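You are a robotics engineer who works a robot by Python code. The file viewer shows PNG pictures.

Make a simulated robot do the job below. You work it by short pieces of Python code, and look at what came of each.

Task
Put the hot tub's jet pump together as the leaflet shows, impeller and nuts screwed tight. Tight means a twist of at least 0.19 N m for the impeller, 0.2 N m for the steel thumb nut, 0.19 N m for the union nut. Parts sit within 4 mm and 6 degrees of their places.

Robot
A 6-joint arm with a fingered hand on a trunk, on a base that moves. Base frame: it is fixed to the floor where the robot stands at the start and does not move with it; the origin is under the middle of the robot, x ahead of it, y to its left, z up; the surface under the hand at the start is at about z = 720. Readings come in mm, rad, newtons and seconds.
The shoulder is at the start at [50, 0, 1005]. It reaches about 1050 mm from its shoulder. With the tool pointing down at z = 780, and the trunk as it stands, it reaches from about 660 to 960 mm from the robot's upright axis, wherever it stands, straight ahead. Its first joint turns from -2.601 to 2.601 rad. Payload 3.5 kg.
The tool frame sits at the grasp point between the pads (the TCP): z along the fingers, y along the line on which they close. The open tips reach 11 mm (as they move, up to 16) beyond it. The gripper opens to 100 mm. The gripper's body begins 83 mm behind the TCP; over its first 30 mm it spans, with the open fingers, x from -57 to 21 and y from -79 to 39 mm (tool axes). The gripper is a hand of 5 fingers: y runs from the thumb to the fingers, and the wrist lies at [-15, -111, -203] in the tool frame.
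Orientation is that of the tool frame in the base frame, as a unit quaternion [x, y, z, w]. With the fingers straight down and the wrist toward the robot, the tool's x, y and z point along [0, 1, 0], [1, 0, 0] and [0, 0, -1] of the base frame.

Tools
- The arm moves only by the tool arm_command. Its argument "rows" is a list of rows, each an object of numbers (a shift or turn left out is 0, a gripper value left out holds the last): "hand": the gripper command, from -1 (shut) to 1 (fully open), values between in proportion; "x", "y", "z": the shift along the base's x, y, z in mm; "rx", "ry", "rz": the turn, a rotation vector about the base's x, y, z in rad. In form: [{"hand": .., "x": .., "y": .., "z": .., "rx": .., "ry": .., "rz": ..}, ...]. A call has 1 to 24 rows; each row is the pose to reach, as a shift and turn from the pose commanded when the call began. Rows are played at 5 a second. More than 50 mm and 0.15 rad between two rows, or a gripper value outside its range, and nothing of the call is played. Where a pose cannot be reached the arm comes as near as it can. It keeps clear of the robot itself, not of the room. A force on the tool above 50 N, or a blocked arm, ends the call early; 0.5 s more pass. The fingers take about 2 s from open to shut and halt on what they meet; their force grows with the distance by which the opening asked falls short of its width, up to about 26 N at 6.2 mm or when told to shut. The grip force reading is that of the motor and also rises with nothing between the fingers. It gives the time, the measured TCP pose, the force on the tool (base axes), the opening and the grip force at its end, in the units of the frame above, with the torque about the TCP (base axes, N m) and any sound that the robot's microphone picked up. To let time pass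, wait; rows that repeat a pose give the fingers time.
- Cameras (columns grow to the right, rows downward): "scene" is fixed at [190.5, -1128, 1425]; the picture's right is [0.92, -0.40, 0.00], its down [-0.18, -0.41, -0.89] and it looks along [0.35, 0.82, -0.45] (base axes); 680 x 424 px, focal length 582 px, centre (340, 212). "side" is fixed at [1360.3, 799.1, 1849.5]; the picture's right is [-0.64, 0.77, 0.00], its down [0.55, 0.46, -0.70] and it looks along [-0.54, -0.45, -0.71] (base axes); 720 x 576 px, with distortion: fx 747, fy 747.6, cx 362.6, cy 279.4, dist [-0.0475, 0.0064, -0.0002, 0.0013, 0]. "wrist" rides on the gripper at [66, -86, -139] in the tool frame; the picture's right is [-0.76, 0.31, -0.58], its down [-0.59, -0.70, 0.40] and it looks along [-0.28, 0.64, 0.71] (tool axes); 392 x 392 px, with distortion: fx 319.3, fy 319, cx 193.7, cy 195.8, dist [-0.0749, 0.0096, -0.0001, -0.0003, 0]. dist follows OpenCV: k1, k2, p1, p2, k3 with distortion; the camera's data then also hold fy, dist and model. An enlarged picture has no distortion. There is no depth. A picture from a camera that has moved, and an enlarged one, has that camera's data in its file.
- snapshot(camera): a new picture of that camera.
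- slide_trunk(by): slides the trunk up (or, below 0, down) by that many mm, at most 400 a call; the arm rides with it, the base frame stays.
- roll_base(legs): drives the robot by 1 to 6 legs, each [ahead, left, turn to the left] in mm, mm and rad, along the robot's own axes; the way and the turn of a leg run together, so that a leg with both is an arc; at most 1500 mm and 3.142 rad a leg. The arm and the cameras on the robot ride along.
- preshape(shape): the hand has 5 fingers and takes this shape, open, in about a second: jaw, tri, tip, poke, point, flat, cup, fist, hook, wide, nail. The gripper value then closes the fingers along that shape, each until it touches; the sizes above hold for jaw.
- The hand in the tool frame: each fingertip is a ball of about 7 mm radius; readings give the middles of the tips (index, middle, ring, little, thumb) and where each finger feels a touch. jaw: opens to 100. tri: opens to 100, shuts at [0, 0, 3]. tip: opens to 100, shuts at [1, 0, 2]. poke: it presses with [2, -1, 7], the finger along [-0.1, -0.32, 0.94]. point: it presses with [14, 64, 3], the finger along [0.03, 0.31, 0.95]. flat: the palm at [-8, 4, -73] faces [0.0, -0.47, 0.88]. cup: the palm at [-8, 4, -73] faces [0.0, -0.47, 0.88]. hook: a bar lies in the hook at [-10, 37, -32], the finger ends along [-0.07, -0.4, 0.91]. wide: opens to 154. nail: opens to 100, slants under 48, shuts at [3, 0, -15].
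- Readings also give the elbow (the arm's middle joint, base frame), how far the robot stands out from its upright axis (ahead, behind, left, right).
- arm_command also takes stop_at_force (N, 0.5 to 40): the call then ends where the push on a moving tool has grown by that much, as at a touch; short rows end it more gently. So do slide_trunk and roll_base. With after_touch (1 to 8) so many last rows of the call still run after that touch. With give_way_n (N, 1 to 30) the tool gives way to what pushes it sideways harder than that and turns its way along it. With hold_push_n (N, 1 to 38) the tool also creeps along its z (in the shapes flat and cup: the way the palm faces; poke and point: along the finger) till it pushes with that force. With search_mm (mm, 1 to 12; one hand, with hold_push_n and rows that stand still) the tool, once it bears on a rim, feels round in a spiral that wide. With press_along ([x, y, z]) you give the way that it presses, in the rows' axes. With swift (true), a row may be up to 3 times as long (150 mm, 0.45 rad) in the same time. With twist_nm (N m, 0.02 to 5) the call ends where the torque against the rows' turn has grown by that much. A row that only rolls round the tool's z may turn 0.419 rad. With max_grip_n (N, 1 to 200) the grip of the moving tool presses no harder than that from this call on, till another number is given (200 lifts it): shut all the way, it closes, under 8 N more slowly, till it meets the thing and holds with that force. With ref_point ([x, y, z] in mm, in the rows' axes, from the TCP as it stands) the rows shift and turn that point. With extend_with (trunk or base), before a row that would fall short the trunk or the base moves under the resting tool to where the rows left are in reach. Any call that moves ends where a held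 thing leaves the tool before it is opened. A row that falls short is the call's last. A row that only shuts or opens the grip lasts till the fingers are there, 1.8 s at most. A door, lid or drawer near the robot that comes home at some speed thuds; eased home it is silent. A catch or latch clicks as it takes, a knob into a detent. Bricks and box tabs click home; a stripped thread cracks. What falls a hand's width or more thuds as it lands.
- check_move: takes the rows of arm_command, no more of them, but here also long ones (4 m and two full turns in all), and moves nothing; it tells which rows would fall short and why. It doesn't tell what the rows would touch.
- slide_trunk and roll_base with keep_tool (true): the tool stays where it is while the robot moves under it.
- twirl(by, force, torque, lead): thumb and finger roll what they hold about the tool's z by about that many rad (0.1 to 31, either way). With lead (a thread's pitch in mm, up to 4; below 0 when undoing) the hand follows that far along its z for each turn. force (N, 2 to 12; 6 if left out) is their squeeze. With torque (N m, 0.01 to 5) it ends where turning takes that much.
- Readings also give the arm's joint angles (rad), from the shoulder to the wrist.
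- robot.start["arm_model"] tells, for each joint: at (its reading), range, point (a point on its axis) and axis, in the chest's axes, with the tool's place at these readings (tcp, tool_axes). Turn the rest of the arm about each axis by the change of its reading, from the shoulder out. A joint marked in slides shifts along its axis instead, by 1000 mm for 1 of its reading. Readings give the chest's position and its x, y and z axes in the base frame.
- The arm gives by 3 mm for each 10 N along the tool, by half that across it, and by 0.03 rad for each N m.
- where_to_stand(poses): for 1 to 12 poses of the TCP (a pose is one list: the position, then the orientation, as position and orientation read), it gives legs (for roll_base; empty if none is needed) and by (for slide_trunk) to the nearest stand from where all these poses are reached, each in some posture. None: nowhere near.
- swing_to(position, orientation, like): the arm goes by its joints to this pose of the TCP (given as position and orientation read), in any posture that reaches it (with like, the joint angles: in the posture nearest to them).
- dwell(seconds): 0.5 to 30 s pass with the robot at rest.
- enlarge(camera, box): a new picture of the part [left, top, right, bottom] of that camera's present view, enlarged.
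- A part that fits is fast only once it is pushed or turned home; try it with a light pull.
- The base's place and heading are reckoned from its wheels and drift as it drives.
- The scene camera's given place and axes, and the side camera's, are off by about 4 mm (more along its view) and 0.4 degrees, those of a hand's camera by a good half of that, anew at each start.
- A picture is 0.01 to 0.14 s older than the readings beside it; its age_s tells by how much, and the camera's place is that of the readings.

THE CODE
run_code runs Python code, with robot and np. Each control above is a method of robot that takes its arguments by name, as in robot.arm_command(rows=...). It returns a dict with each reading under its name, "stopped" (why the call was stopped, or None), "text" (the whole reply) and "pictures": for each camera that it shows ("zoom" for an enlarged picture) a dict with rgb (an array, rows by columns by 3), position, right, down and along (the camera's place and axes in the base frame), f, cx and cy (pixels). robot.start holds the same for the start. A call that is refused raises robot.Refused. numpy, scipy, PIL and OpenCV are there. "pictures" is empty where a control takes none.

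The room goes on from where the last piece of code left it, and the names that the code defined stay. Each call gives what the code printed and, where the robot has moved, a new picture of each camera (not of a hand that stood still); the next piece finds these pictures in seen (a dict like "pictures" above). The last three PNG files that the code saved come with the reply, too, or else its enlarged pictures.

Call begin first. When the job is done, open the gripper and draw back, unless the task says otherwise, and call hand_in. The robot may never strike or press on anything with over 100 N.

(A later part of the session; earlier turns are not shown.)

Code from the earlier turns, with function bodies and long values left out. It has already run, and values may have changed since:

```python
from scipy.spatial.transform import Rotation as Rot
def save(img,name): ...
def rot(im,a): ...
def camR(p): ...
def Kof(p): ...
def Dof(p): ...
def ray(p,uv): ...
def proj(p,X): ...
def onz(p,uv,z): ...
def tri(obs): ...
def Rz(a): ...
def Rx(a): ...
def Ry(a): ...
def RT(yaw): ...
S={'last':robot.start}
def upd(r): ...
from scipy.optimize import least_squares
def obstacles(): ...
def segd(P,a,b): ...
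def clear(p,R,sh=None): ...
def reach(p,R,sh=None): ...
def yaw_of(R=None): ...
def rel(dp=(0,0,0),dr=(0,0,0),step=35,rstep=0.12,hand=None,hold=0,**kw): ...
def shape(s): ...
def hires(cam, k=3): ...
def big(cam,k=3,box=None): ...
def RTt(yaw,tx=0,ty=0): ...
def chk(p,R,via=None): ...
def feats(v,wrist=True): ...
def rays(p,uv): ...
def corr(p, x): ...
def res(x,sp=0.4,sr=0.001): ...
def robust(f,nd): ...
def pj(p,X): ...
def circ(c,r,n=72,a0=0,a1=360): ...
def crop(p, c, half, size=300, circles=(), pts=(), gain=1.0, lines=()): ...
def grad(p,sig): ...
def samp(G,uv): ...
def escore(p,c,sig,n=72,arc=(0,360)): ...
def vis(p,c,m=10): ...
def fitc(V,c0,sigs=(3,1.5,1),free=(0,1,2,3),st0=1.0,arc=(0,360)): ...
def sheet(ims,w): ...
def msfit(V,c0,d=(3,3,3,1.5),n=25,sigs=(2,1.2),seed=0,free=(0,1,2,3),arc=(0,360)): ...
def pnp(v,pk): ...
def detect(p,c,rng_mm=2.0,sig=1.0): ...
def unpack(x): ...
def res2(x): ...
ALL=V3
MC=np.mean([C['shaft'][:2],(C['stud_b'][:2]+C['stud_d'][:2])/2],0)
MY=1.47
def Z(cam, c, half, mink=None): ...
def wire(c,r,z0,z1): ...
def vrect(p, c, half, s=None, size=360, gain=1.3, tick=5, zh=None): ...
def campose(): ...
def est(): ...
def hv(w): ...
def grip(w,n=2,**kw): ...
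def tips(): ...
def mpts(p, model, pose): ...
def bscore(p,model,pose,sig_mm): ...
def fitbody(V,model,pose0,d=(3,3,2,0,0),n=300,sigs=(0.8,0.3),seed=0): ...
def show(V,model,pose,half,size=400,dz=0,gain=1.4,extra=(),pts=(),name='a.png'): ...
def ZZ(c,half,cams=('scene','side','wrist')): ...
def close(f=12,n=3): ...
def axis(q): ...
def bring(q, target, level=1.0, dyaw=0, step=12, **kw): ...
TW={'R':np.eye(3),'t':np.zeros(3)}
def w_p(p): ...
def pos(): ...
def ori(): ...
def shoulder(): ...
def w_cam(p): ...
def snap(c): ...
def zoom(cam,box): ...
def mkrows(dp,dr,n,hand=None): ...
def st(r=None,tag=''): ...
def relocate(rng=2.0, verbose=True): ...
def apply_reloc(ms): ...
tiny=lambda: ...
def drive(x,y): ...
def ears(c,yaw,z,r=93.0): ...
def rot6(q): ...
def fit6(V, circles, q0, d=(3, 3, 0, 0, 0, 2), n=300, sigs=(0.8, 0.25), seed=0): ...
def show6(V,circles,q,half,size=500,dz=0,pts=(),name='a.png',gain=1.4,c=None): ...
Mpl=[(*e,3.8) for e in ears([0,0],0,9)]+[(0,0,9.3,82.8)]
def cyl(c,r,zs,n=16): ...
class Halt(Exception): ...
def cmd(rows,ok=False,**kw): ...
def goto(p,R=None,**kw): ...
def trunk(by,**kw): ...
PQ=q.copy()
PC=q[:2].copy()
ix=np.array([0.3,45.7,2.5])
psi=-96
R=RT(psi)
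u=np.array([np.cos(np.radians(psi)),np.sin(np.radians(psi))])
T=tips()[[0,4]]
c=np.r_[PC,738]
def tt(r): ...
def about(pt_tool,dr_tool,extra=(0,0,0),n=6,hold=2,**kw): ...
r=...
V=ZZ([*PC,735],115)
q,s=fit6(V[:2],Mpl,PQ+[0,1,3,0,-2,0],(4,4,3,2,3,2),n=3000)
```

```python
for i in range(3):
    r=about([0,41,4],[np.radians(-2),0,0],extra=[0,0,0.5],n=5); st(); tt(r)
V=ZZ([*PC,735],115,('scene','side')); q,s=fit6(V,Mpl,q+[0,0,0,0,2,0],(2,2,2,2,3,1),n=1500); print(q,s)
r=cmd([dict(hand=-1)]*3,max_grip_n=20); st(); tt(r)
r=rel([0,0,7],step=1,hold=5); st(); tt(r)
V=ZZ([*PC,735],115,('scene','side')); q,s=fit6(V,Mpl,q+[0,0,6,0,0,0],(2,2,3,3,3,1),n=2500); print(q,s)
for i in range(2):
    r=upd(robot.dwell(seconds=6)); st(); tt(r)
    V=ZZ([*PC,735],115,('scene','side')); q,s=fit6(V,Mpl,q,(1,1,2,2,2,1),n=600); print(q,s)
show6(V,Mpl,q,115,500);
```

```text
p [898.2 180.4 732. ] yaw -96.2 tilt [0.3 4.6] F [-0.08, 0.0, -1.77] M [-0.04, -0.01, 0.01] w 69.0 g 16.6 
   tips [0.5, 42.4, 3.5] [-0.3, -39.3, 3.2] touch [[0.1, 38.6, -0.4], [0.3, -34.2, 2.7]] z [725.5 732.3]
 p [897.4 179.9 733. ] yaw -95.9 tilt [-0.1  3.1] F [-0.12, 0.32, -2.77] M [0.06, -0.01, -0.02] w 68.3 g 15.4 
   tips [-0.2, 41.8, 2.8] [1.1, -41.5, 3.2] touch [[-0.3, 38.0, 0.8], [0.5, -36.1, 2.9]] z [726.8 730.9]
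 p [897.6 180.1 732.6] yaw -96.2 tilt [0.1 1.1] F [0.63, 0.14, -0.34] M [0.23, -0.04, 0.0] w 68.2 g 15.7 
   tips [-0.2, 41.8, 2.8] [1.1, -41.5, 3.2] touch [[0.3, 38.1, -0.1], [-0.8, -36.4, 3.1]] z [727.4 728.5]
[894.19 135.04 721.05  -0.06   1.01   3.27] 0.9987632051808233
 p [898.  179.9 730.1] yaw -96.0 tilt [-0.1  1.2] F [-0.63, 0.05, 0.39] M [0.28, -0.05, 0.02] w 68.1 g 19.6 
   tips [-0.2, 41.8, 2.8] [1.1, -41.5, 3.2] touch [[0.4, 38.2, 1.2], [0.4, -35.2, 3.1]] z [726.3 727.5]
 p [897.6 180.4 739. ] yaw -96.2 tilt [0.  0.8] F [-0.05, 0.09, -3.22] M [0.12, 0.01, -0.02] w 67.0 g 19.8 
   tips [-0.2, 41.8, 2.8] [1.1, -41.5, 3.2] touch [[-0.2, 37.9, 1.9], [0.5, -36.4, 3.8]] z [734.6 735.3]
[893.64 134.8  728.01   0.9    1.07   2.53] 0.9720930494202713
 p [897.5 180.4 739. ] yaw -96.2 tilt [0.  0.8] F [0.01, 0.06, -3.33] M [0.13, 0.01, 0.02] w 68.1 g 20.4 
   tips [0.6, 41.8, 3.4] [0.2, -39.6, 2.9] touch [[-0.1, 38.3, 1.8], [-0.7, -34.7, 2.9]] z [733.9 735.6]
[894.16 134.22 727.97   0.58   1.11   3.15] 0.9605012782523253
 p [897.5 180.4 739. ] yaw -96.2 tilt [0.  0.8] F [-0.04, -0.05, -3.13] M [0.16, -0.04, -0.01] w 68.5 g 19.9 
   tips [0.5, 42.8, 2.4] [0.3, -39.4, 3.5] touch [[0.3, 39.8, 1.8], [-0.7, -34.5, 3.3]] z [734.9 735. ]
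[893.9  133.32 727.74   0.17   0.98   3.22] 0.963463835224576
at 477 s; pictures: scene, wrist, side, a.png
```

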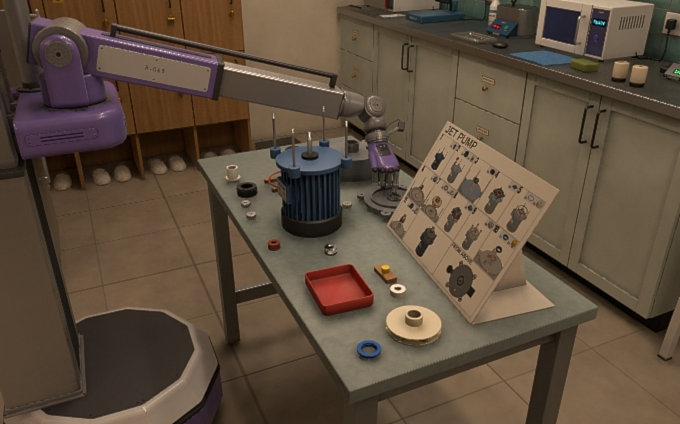

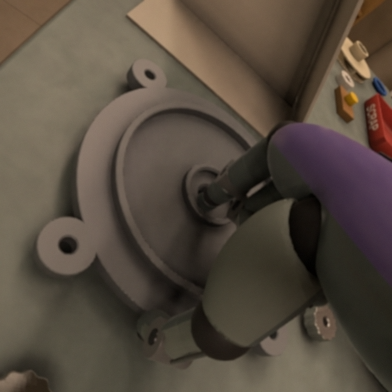

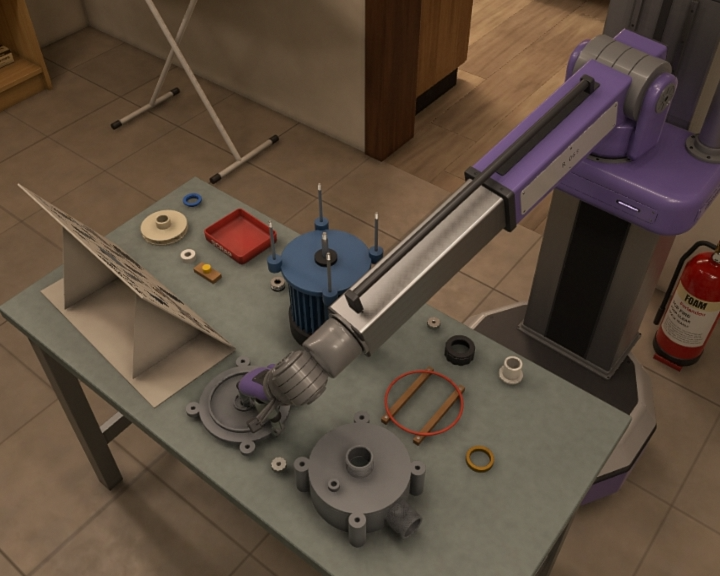

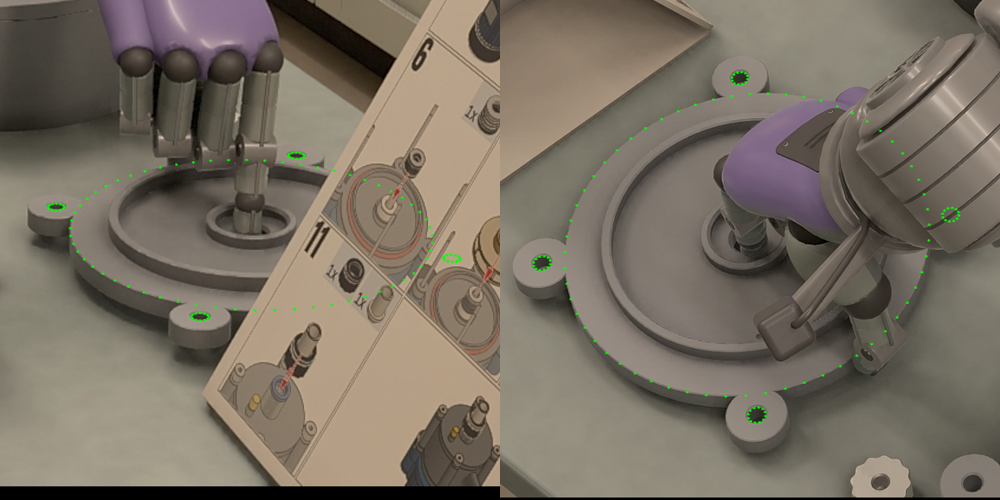

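```python
p,R=est(); offP=R.T@(q[:3]-p); print(offP)
dR=Rot.from_euler('z',MY-q[5],degrees=True)*Rot.from_rotvec(np.cross(axis(q),[0,0,1.])); Rn=dR.as_matrix()@R
rel([0,15,40],step=12); goto(np.array([870,165,1030])-Rn@offP,Rn,step=25,fix=0); tt(S['last'])
goto(np.r_[MC,1030]-Rn@offP,Rn,step=25,fix=0); rel([0,0,-18],step=6); st(); tt(S['last'])
p,R=est(); q0=np.r_[p+R@offP,0,0,MY]
V=ZZ(q0[:3]+[0,0,5],110); q,s=fit6(V[:2],Mpl,q0,(3,3,3,2,2,1.5),n=2500); print(q,s); show6(V,Mpl,q,110,480,dz=5);
```

```text
[ 0.4  47.47  9.53]
   tips [0.5, 42.8, 2.4] [0.3, -39.4, 3.5] touch [[0.2, 40.4, 2.5], [-1.2, -34.6, 2.9]] z [1036.8 1038. ]
 p [ 652.6  163.9 1022.4] yaw -98.1 tilt [0.3 2.1] F [0.0, 0.4, -3.0] M [0.17, -0.05, 0.0] w 68.5 g 19.5 
   tips [0.5, 42.8, 2.4] [-0.8, -39.6, 3.3] touch [[-0.3, 39.5, 1.4], [-0.8, -34.4, 3.0]] z [1018.6 1020.5]
[ 645.42  116.47 1010.44   -0.04   -0.7     1.52] 1.2396386198672107
at 485 s; pictures: scene, wrist, side, a.png
```

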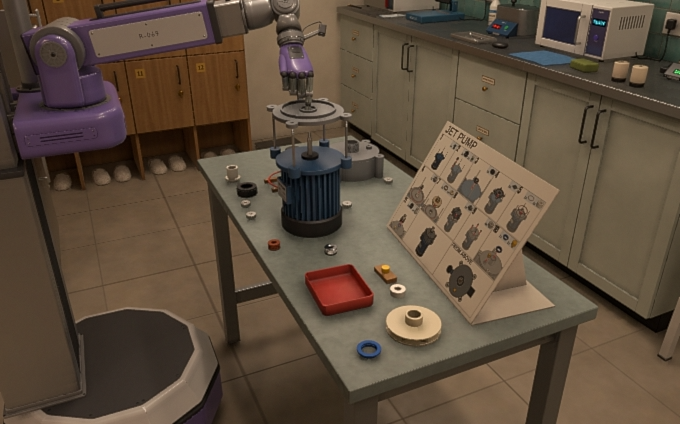

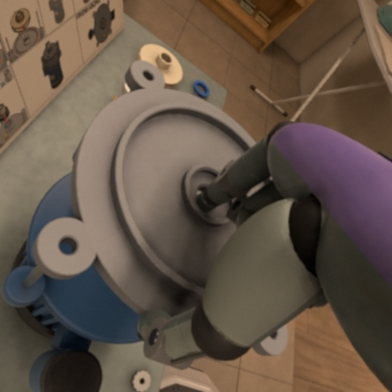

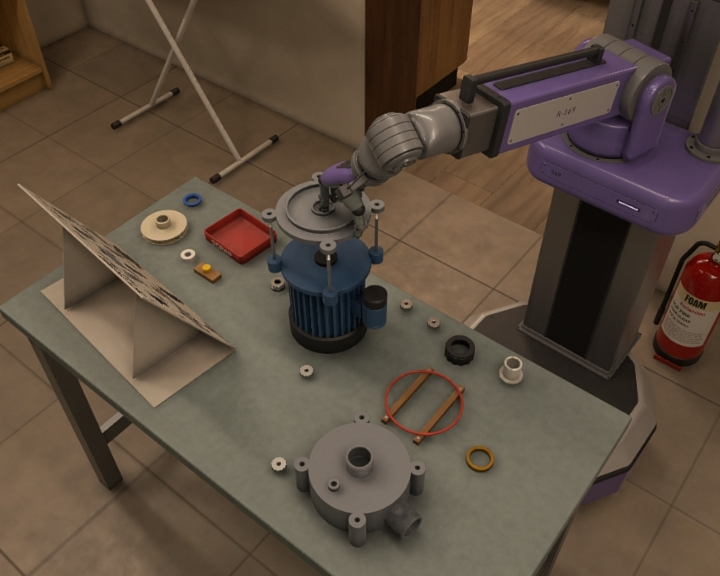

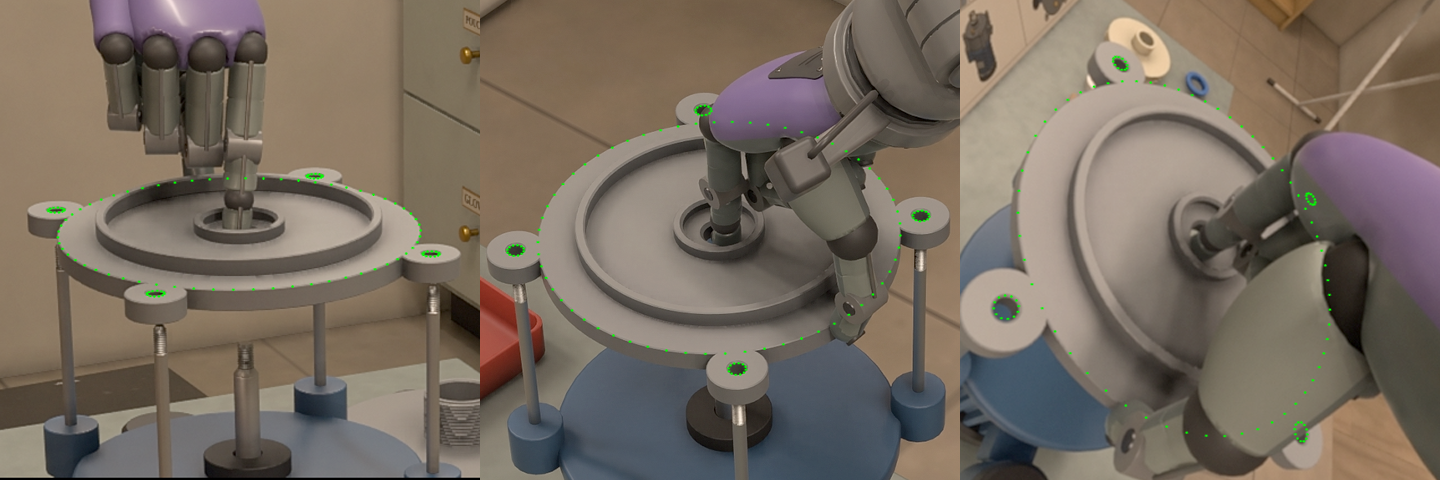

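```python
bring(q,[*MC,1007],level=1,dyaw=MY-q[5],hold=1)
V=ZZ([*MC,1012],110,('scene','side')); q,s=fit6(V,Mpl,[*MC,1007,0,0,MY],(1.5,1.5,1.5,1,1,1),n=800); print(q,s)
if np.linalg.norm(q[:2]-MC)>0.6 or abs(q[5]-MY)>0.3:
    bring(q,[*MC,1006],level=0,dyaw=MY-q[5],hold=1)
    V=ZZ([*MC,1012],110,('scene','side')); q,s=fit6(V,Mpl,[*MC,1006,0,0,MY],(1.5,1.5,1.5,1,1,1),n=800); print(q,s)
assert np.linalg.norm(q[:2]-MC)<1.0 and s>1
r=rel([0,0,-14],step=1.2,stop_at_force=2.2,hold=2); st(); tt(r)
p,R=est(); V=ZZ(p+R@offP+[0,0,5],110,('scene','side')); q,s=fit6(V,Mpl,np.r_[p+R@offP,0,0,MY],(2,2,3,2,2,1),n=1500); print(q,s); show6(V,Mpl,q,110,500,dz=5);
```

```text
[ 648.04  117.47 1007.05   -0.18   -0.24    1.52] 1.2336719477243934
[ 647.45  117.21 1006.68   -0.03   -0.13    1.52] 1.2335322140665337
 p [ 654.   166.  1004.6] yaw -98.1 tilt [0.3 1.2] F [-0.1, 0.13, -2.97] M [0.16, -0.01, 0.0] w 69.4 g 20.3 
   tips [0.5, 42.8, 2.4] [-0.6, -39.2, 3.8] touch [[0.3, 40.6, 4.0], [-0.1, -33.7, 4.9]] z [1001.  1001.6]
[647.85 117.36 991.39   0.61  -0.6    1.25] 0.9943059436526575
at 489 s; pictures: scene, wrist, side, a.png
```

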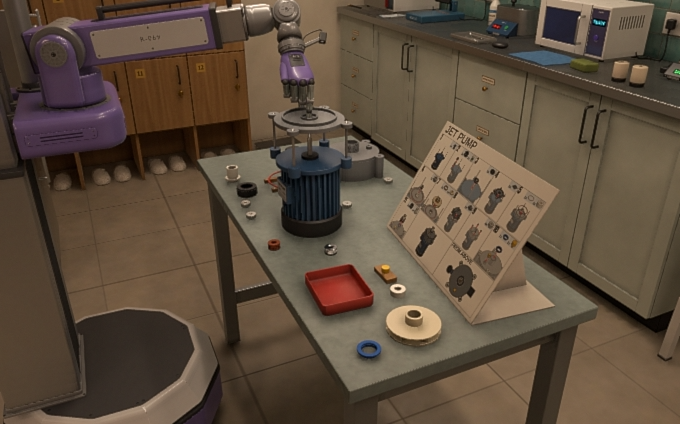

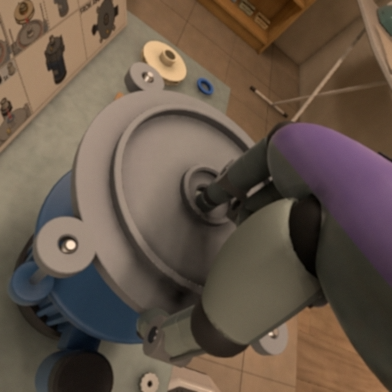

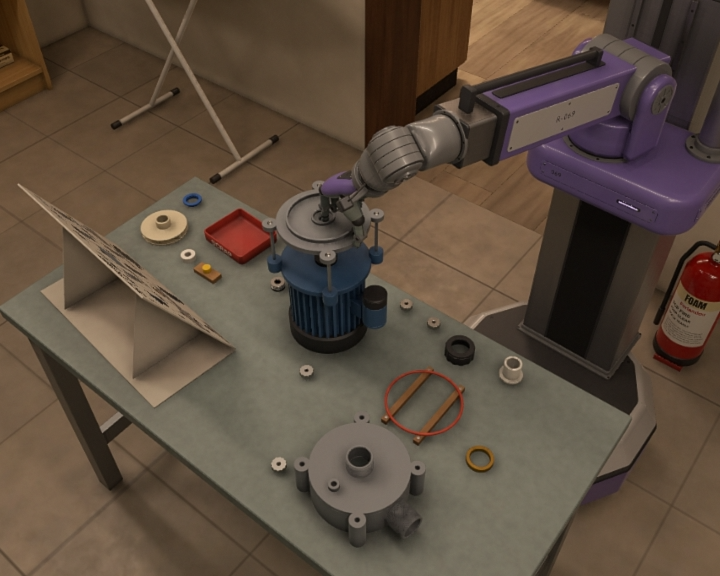

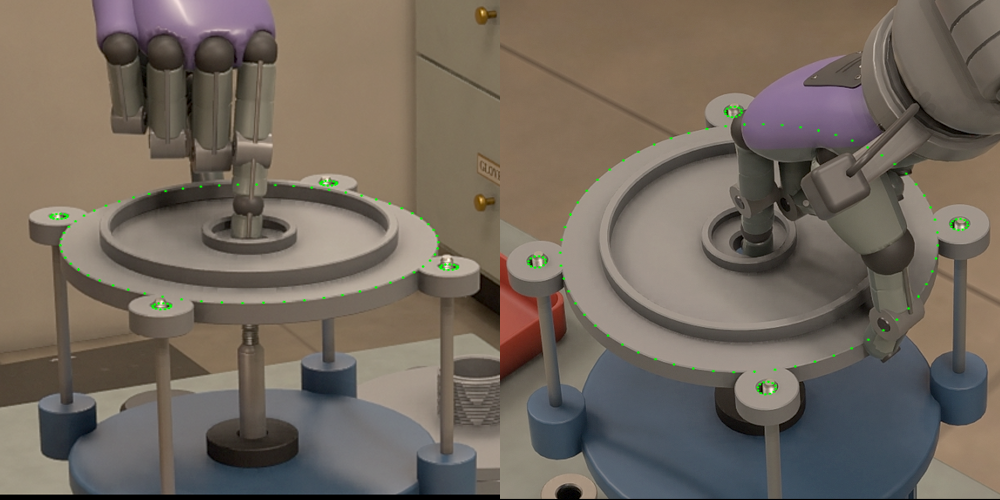

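```python
r=rel([0,0,-27],step=2.5,stop_at_force=3,hold=1); st(); tt(r)
p,R=est(); u3=R[:,1].copy(); u3[2]=0; u3/=np.linalg.norm(u3); pa=(TW['R'].T@u3).tolist()
r=cmd([dict()]*7,hold_push_n=8,press_along=pa); st(); tt(r)
r=cmd([dict(hand=-1)]*4,max_grip_n=6,hold_push_n=8,press_along=pa,ok=True); st(); tt(r)
p,R=est(); V=ZZ([*MC,965],110,('scene','side')); q,s=fit6(V,Mpl,[*MC,964,0,0,MY],(2,2,5,4,4,1),n=3000); print(q,s); show6(V,Mpl,q,110,500,dz=5);
```

```text
p [ 653.1  164.7 1005.1] yaw -98.0 tilt [0.3 1. ] F [0.4, 0.4, -0.2] M [0.02, 0.0, 0.01] w 29.7 g 20.1 stopped in row 1: the force on the tool changed by as much as was asked; the commanded pose now lies on the row's line, as far along as the tool got
   tips [1.7, 7.1, 1.0] [2.7, -3.2, -3.9] touch [] z [1003.9 1009. ]
 p [ 650.8  153.8 1004.3] yaw -98.0 tilt [0.3 1.1] F [0.26, -0.01, 0.04] M [-0.01, 0.04, -0.03] w 14.5 g 0.0 
   tips [1.4, 14.9, 2.9] [1.8, -7.9, 4.4] touch [] z [1000.7  999.7]
 p [ 650.3  145.5 1004.1] yaw -98.0 tilt [0.3 1.1] F [-0.03, 0.03, -0.08] M [-0.01, 0.0, 0.03] w 0.0 g 1.5 
   tips [2.0, 8.0, 1.7] [0.2, -6.8, 4.3] touch [] z [1002.   999.7]
[646.04 117.9  966.72   4.22  -4.4    1.38] 0.3881765940505919
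at 494 s; pictures: scene, wrist, side, a.png
```

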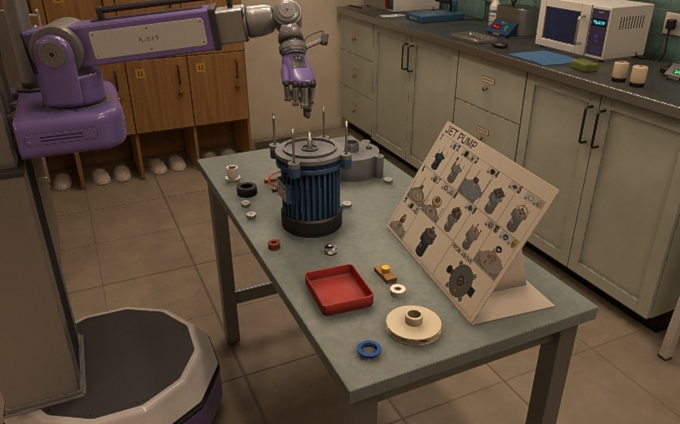

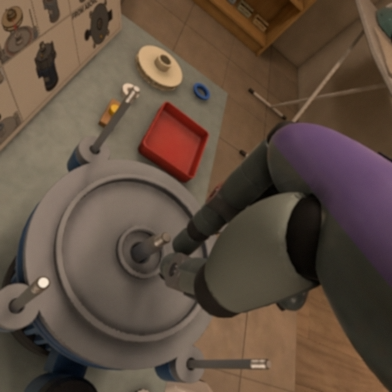

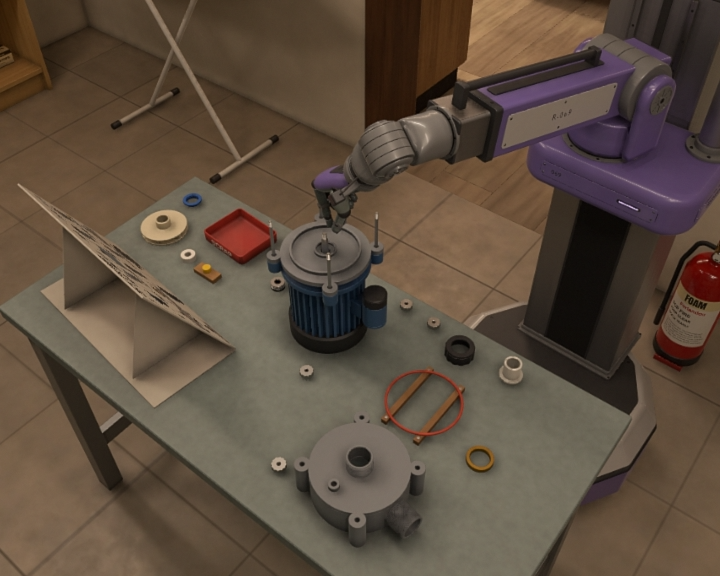

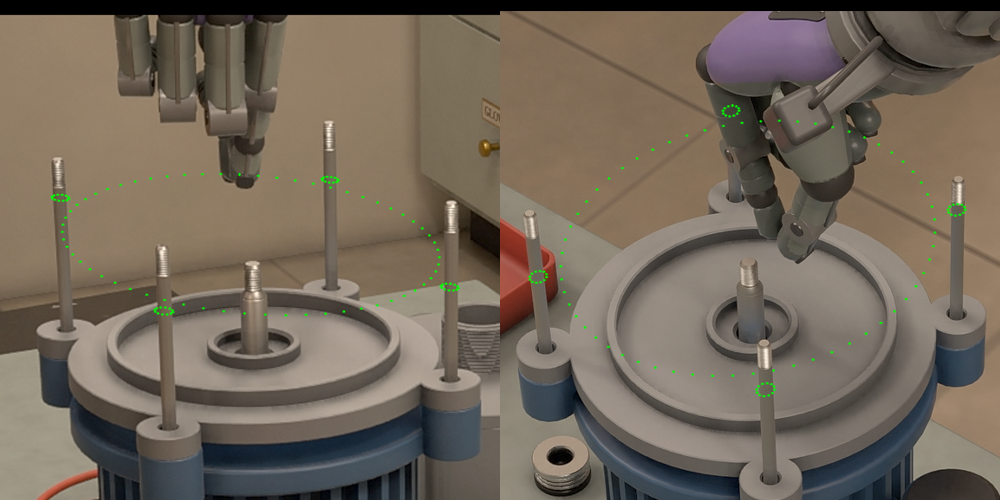

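```python
rel([0,0,60],step=20); grip(40,max_grip_n=200); goto([720,330,1070],RTt(-20,10))
V=ZZ([*MC,920],110,('scene','side')); q,s=fit6(V,Mpl,[*MC,912,0,0,MY],(1,1,3,1,1,1),n=1500); print('plate',q,s); PLQ=q.copy()
im1=show6(V,Mpl,q,110,400,dz=5,name=None)
def redpts(p,c,half):
    im=p['rgb'].astype(int); m=(im[...,0]>1.9*im[...,1])&(im[...,0]>70); return m
V=[ALL[i] for i in (4,5,6,7,13)]
# O-ring: centre line from the red pixels
def oring_fit(V,x0,tilt=False):
    obs=[]
    for p in V:
        im=p['rgb'].astype(int); m=(im[...,0]>2.1*im[...,1])&(im[...,0]>60); yy,xx=np.nonzero(m); uv=np.c_[xx,yy].astype(float)
        ref=pj(p,circ(x0[:3],x0[3],720)); from scipy.spatial import cKDTree
        dd,_=cKDTree(ref).query(uv); sc_=p['f']/np.linalg.norm(np.array(x0[:3])-p['position']); uv=uv[dd<12*sc_]
        if len(uv)>50: obs.append((p,uv[::max(1,len(uv)//1500)],sc_))
    def f(x):
        out=[]
        X=circ([0,0,0],x[3],361,0,359.999); X=(rot6([0,0,0,x[4],x[5],0]).apply(X) if tilt else X)+x[:3]
        for p,uv,sc_ in obs:
            ref=pj(p,X); _,i=cKDTree(ref[:-1]).query(uv); t=ref[i+1]-ref[i]; t/=np.linalg.norm(t,axis=1)[:,None]; d=uv-ref[i]
            out.append((d[:,0]*t[:,1]-d[:,1]*t[:,0])/sc_)
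        return np.concatenate(out)
    o=least_squares(f,np.array(list(x0)+([0,0] if tilt and len(x0)==4 else []),float),loss='soft_l1',f_scale=2.5,diff_step=1e-5); return o.x,np.percentile(abs(o.fun),[50,95])
x,e=oring_fit(V,[680,378,733,68]); print(x,e); OR0=x.copy()
save(np.hstack([im1,crop(Z('side',x[:3],90),x[:3],90,400,[x],gain=1.3)]),'a.png')
c=np.array([x[0]-62,x[1]+22,730]); save(np.hstack([vrect(Z('scene',c,40),c,40,size=600,zh=24,gain=1.4),crop(ALL[6],x[:3],95,360,[x],gain=1.3)]),'b.png')
```

```text
plate [646.55 117.8  913.83   0.04   0.06   1.56] 0.9672305245793668
[685.32 380.47 734.    68.88] [1.22 2.46]
at 506 s; pictures: scene, wrist, side, a.png, b.png
```

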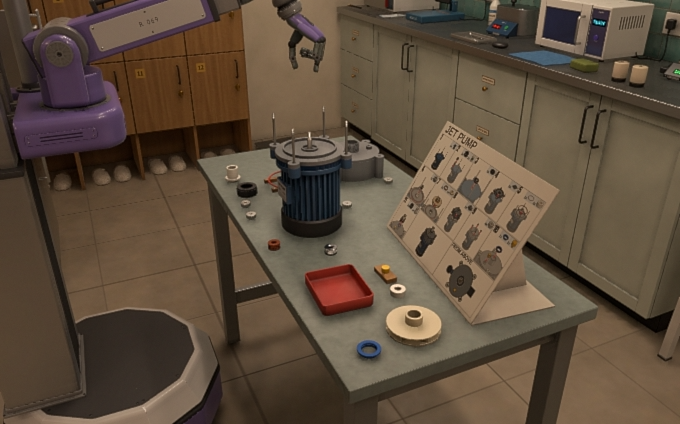

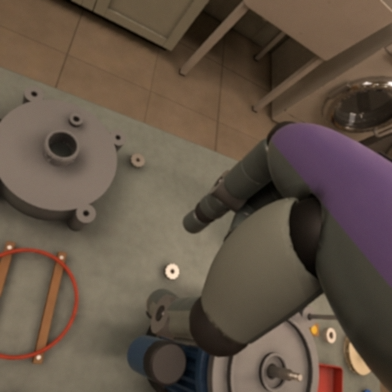

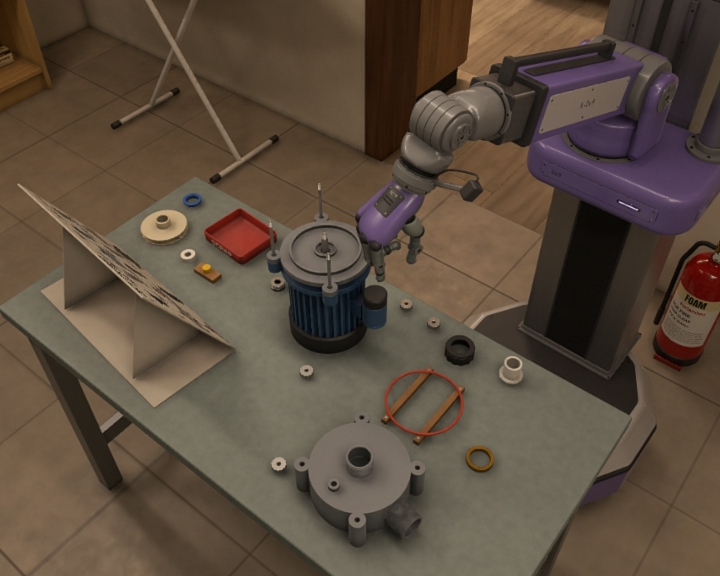

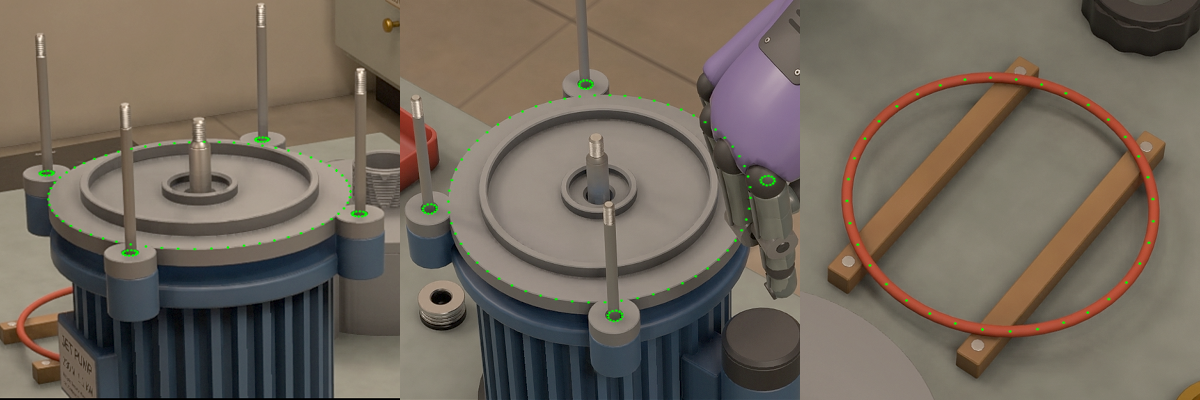

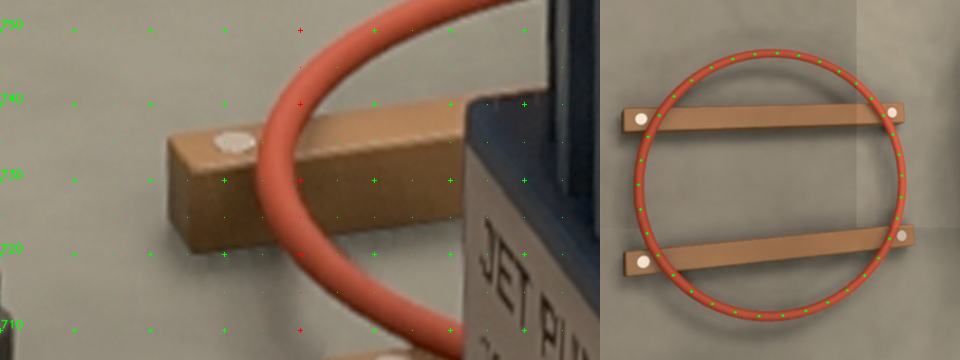

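```python
shape('tri'); r=grip(24); print(r['fingertips'])
psi=-85; R=RT(psi); u=np.array([np.cos(np.radians(psi)),np.sin(np.radians(psi))]); g=np.r_[OR0[:2]-68.6*u,734]; offG=np.array([0,-1.5,3.3])
print(reach(g-R@offG,R))
goto([720,420,950],-50); goto(g+[0,0,60]-R@offG,R); goto(g+[0,0,16]-R@offG,R,step=10); goto(g-R@offG,R,step=4,stop_at_force=3,fix=1); st()
T=tips()[[0,1,4]]; print(T[:,2],np.linalg.norm(T[:,:2]-OR0[:2],axis=1))
save(np.hstack([crop(Z(k,g,35),g,35,420,pts=T,gain=1.5) for k in ('scene','side','wrist')]),'a.png')
```

```text
[[8.4, 18.6, 4.1], [-8.5, 19.0, 4.4], [-23.9, -17.1, -40.1], [-33.5, -16.0, -49.4], [0.4, -20.2, 3.0]]
{'ext': 573, 'elev': -22, 'j6': 80}
 p [679.2 448.4 738.7] yaw -85.3 tilt [0.1 0. ] F [0.5, 0.9, 0.6] M [-0.01, -0.02, -0.04] w 23.9 g 0.0 
[734.8  735.96 735.6 ] [49.15 50.16 87.94]
at 520 s; pictures: scene, wrist, side, a.png
```

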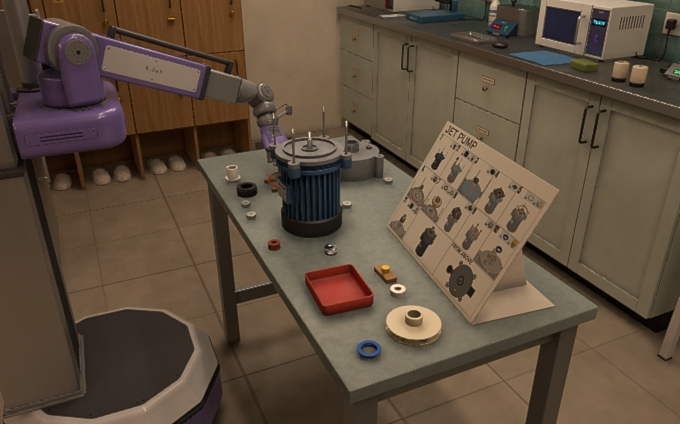

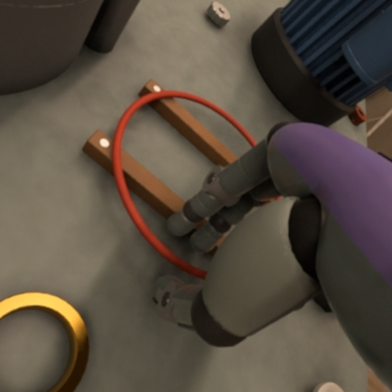

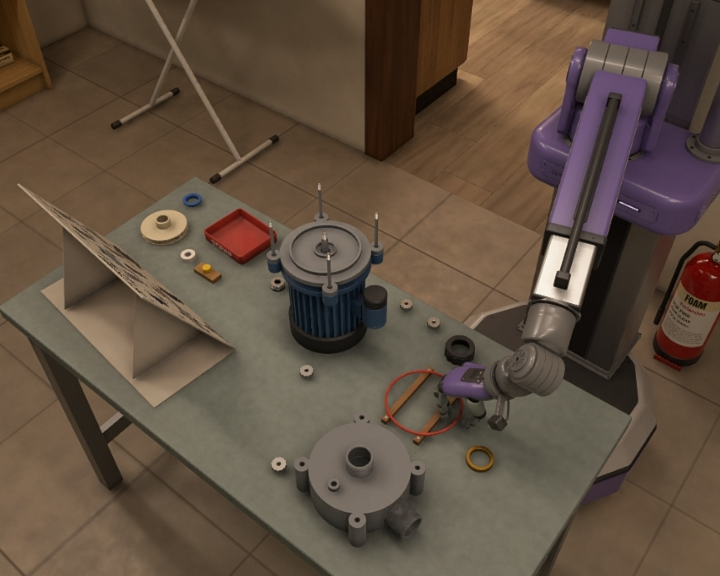

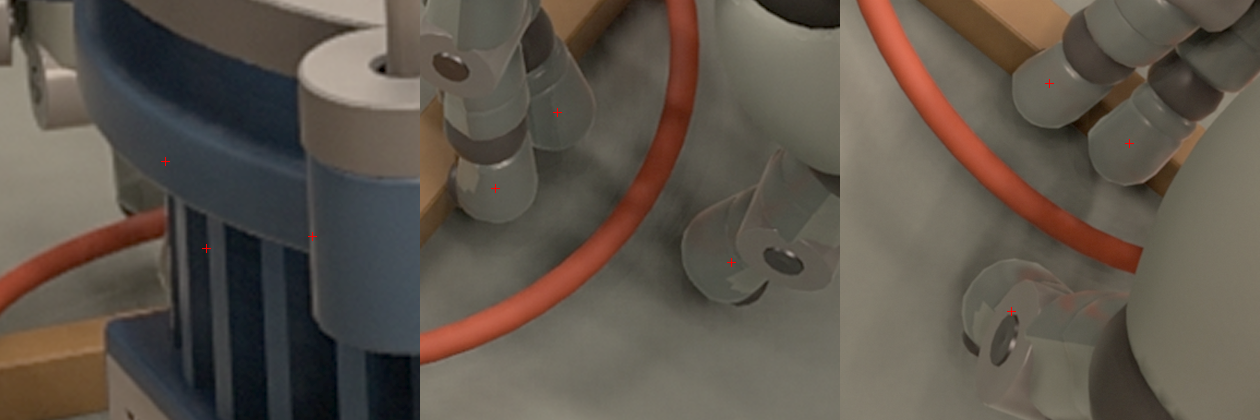

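```python
rel([0,0,-1.5],hold=1); r=grip(12,2); r=close(6,7); st()
r=rel([0,0,14],step=3,hold=3); st(); print(r.get('touch'))
V=ZZ([*OR0[:2],748],95,('side','wrist')); x,e=oring_fit(V,[OR0[0],OR0[1]+1,746,68.9,0,0],tilt=True); print(x,e)
save(np.hstack([show6(V,[(0,0,0,x[3])],[*x[:3],x[4],x[5],0],95,450,name=None),crop(Z('side',g+[0,0,14],30),g+[0,0,14],30,450,gain=1.5)]),'a.png')
```

```text
closed: w 5.1 g 6.2 tips [[7.3, 12.6, 3.0], [-9.7, 5.9, 3.4], [1.4, -7.8, 1.5]] touch [[11.0, 6.6, 2.4], [-7.3, 1.3, 2.9], None, None, [-0.2, -2.1, 1.0]] 
 p [678.7 446.4 735.5] yaw -85.1 tilt [0.1 0. ] F [0.14, 0.14, -0.1] M [-0.05, 0.02, -0.02] w 5.1 g 6.2 
 p [678.3 447.1 750.3] yaw -85.1 tilt [-0.   0.1] F [-0.02, 0.34, -0.29] M [0.01, -0.01, -0.03] w 3.0 g 5.8 
[[11.1, 6.9, 2.1], [-7.9, 1.2, 3.3], None, None, [0.0, -2.6, 2.7]]
[667.62 377.03 742.02  68.39   0.33  -3.13] [1.   2.31]
at 526 s; pictures: scene, wrist, side, a.png
```

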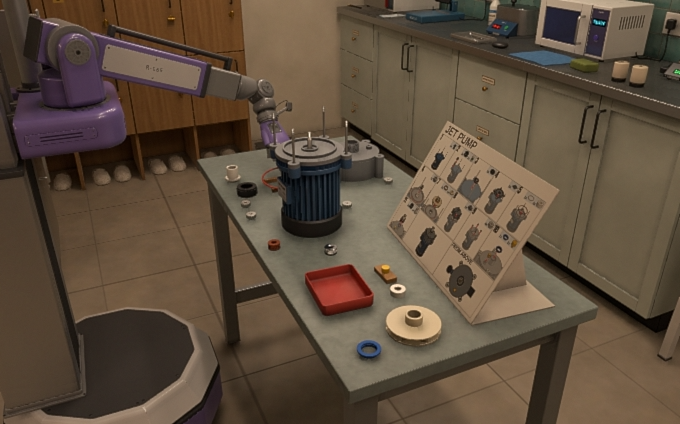

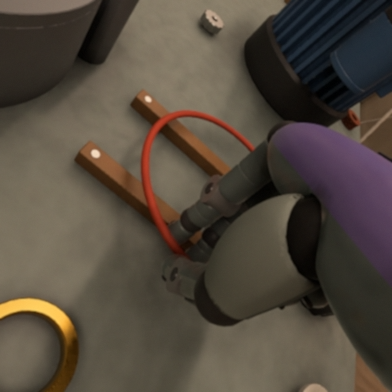

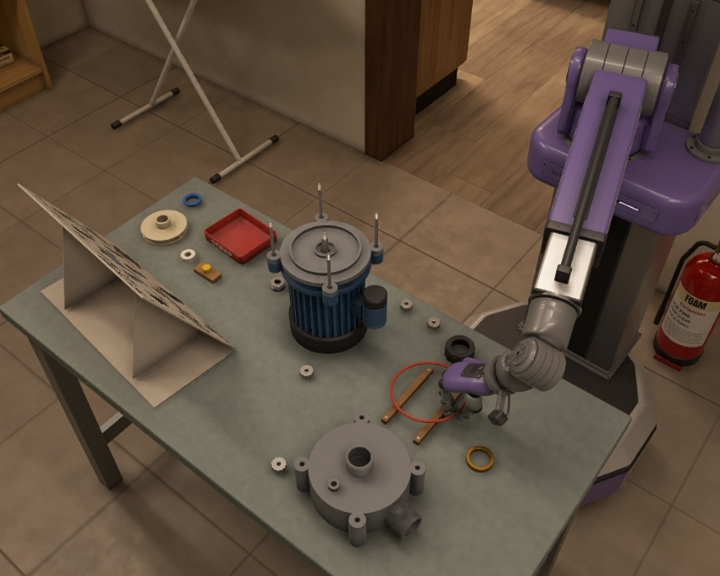

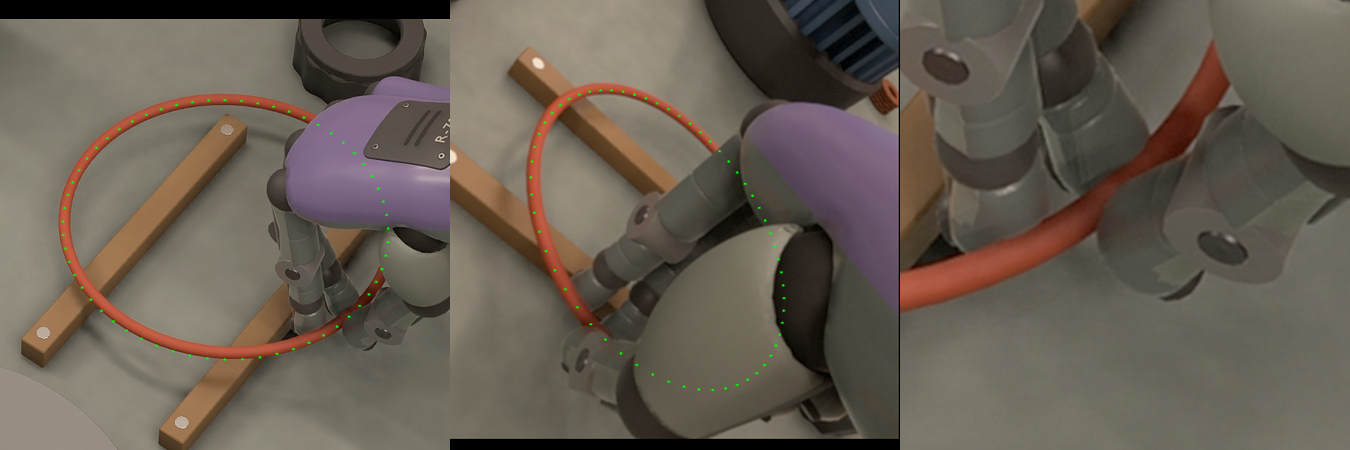

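```python
p,R=est(); offO=R.T@(x[:3]-p); print(offO)
goto([700,450,900],-85,step=25,fix=0); goto([710,400,1040],-85,step=25,fix=0); R=RT(-85)
goto(np.r_[MC,1035]-R@offO,R,step=25,fix=0); st()
V=ZZ([*MC,1033],95,('scene','side')); x,e=oring_fit(V,[*MC,1035,68.9,0,-3],tilt=True); print(x,e); p,R=est(); offO=R.T@(x[:3]-p); print(offO)
show6(V,[(0,0,0,x[3])],[*x[:3],x[4],x[5],0],95,450);
```

```text
[-17.41  68.42   7.79]
 p [ 656.3  185.1 1044.1] yaw -84.9 tilt [-0.1  0.1] F [0.4, 0.5, -0.6] M [0.02, -0.01, -0.01] w 2.3 g 6.5 
[ 644.63  117.47 1035.82   68.98   -1.72   -4.35] [1.16 2.24]
[-17.37  67.47   7.95]
at 532 s; pictures: scene, wrist, side, a.png
```

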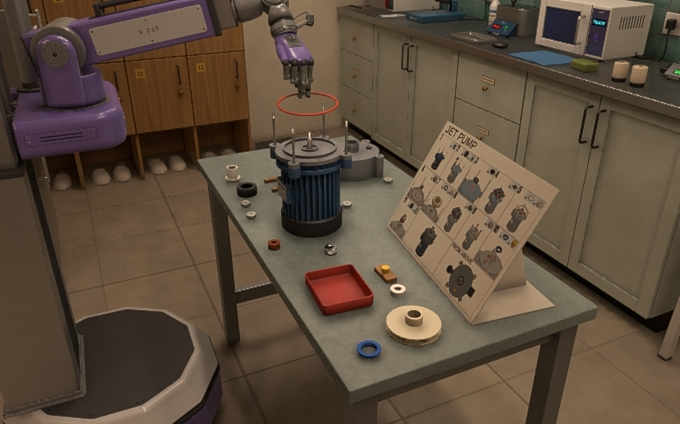

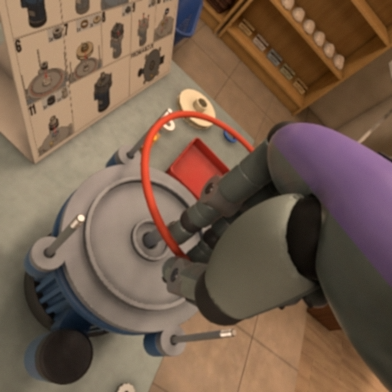

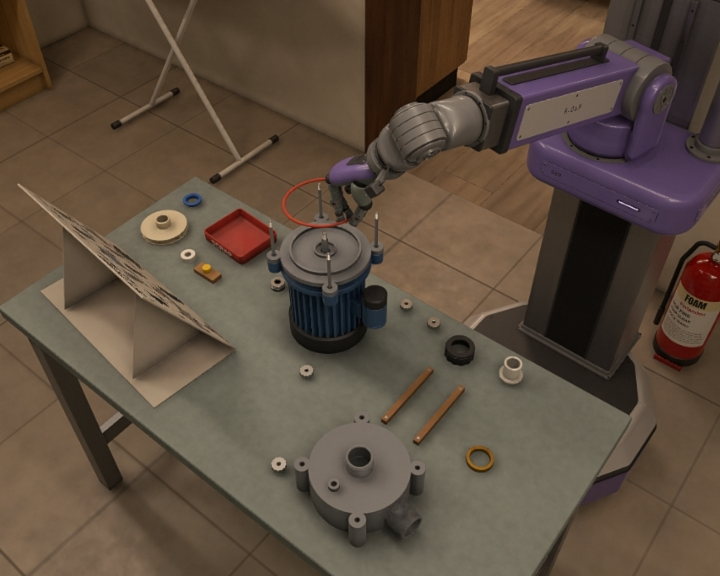

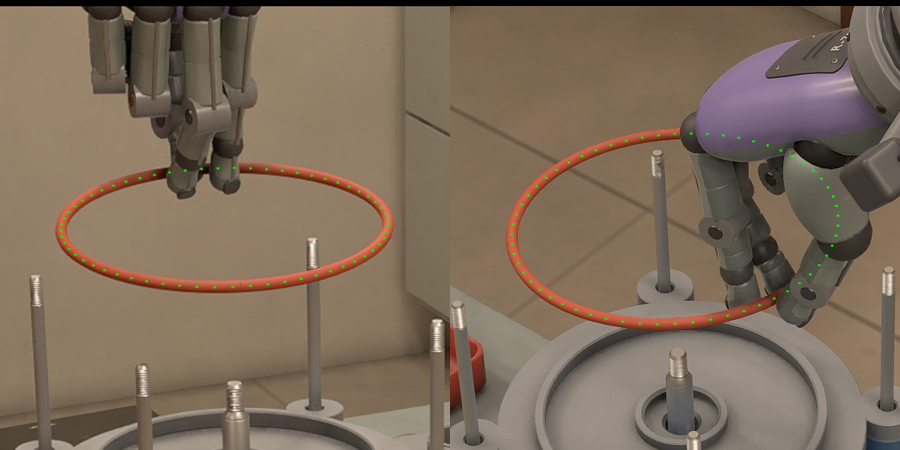

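```python
PLC=PLQ[:2].copy()
rel(np.r_[PLC-x[:2],948-x[2]],step=12,hold=1); st()
V=ZZ([*MC,945],95,('scene','side')); x,e=oring_fit(V,[*PLC,948,68.9,x[4],x[5]],tilt=True); print(x,e)
rel(np.r_[PLC+[0,-0.3]-x[:2],940-x[2]],step=4,hold=1)
V=ZZ([*MC,938],95,('scene','side')); x,e=oring_fit(V,[*PLC,940,68.9,x[4],x[5]],tilt=True); print(x,e)
if np.linalg.norm(PLC+[0,-0.3]-x[:2])>0.6: rel(np.r_[PLC+[0,-0.3]-x[:2],0],hold=1)
r=rel([0,0,-9],step=0.8,stop_at_force=1.8,hold=2); st(); print(r.get('touch'))
V=ZZ([*MC,935],95,('scene','side')); x,e=oring_fit(V,[*PLC,933,68.9,x[4],x[5]],tilt=True); print(x,e)
save(np.hstack([crop(v,[*MC,930],88,600,gain=1.2) for v in V]),'a.png')
```

```text
p [658.  186.4 956.8] yaw -85.0 tilt [-0.3 -0. ] F [-0.5, 0.3, -0.4] M [0.05, 0.01, -0.02] w 2.3 g 5.9 
[646.63 117.83 948.46  69.    -1.73  -4.15] [1.12 2.24]
[646.99 117.15 939.01  69.1   -1.73  -4.66] [1.07 2.17]
 p [658.4 185.9 943. ] yaw -85.0 tilt [-0.3 -0. ] F [0.6, 1.0, 1.2] M [0.0, 0.0, -0.01] w 2.3 g 6.2 stopped in row 7: the force on the tool changed by as much as was asked; the commanded pose now lies on the row's line, as far along as the tool got
[[10.9, 7.3, 1.8], [-7.9, 2.0, 4.4], None, None, [-1.6, -2.5, 3.7]]
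[646.77 117.57 935.92  69.14  -1.42  -4.42] [1.06 2.18]
at 537 s; pictures: scene, wrist, side, a.png
```

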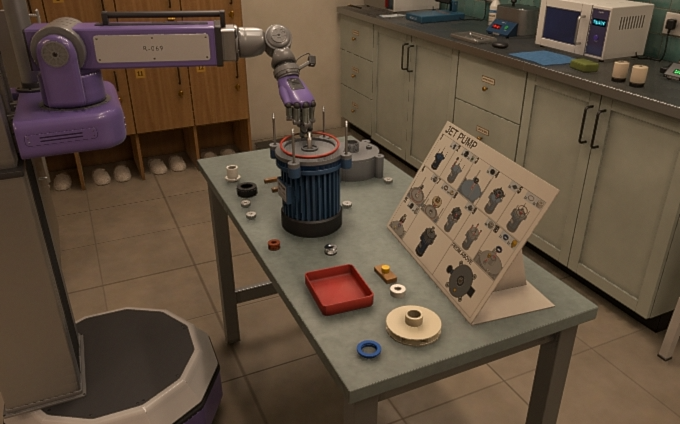

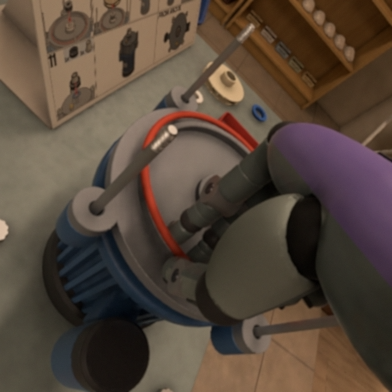

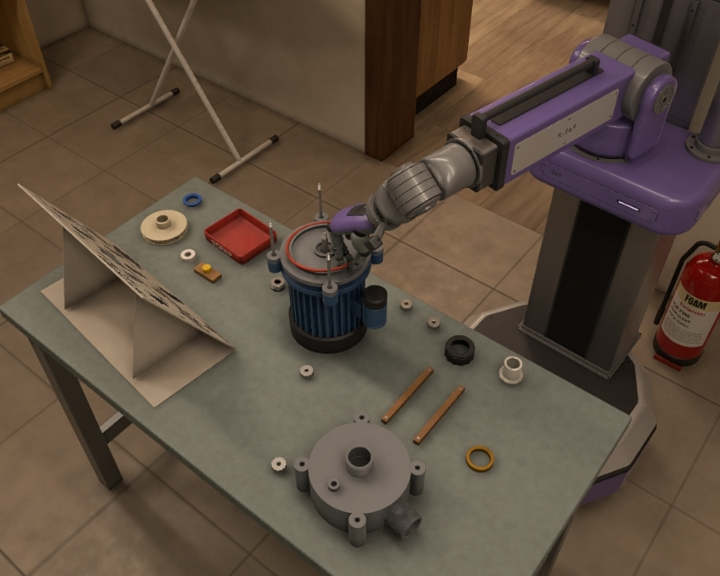

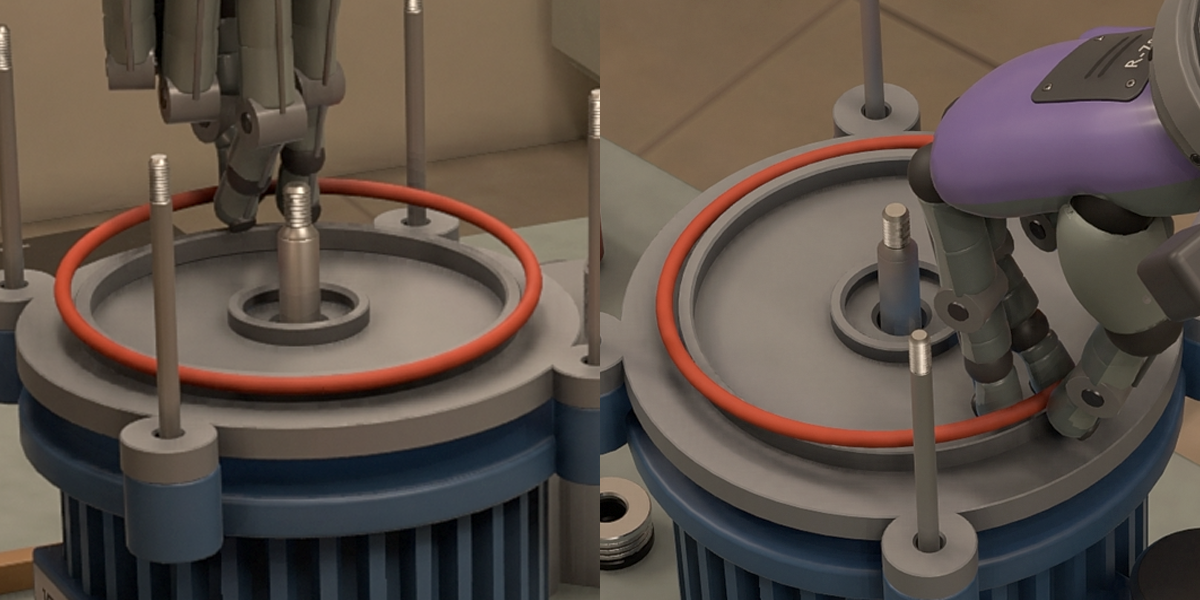

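```python
r=about([0,2,3],[np.radians(2.0),np.radians(0.4),0],extra=[0,0,0.3],n=4); st()
V=ZZ([*MC,935],95,('scene','side')); x,e=oring_fit(V,[*PLC,933,68.9,x[4],x[5]-2],tilt=True); print(x,e)
r=cmd([dict(hand=hv(w)) for w in (5,7,9,12,15,18,18)],ok=True); st()
rel([0,0,30],step=6); rel([0,0,80],step=20); goto([720,330,1070],RTt(-20,10))
V=ZZ([*MC,928],95,('scene','side')); x,e=oring_fit(V,[*PLC,926,68.9,0,0],tilt=True); print(x,e)
save(np.hstack([crop(v,[*MC,930],88,500,gain=1.2) for v in V]),'a.png')
```

```text
p [657.1 186.8 944.4] yaw -85.0 tilt [-0.2  1.8] F [0.29, 0.19, -0.39] M [0.02, 0.04, -0.02] w 2.0 g 5.8 
[646.82 117.02 934.59  69.16  -1.62  -5.88] [1.09 2.32]
 p [657.2 185.6 943.6] yaw -85.0 tilt [0.1 2.2] F [0.16, 0.0, 0.15] M [0.01, 0.01, 0.02] w 15.1 g 0.0 
[646.65 117.43 926.85  69.25   0.34   0.23] [1.1  2.29]
at 546 s; pictures: scene, wrist, side, a.png
```

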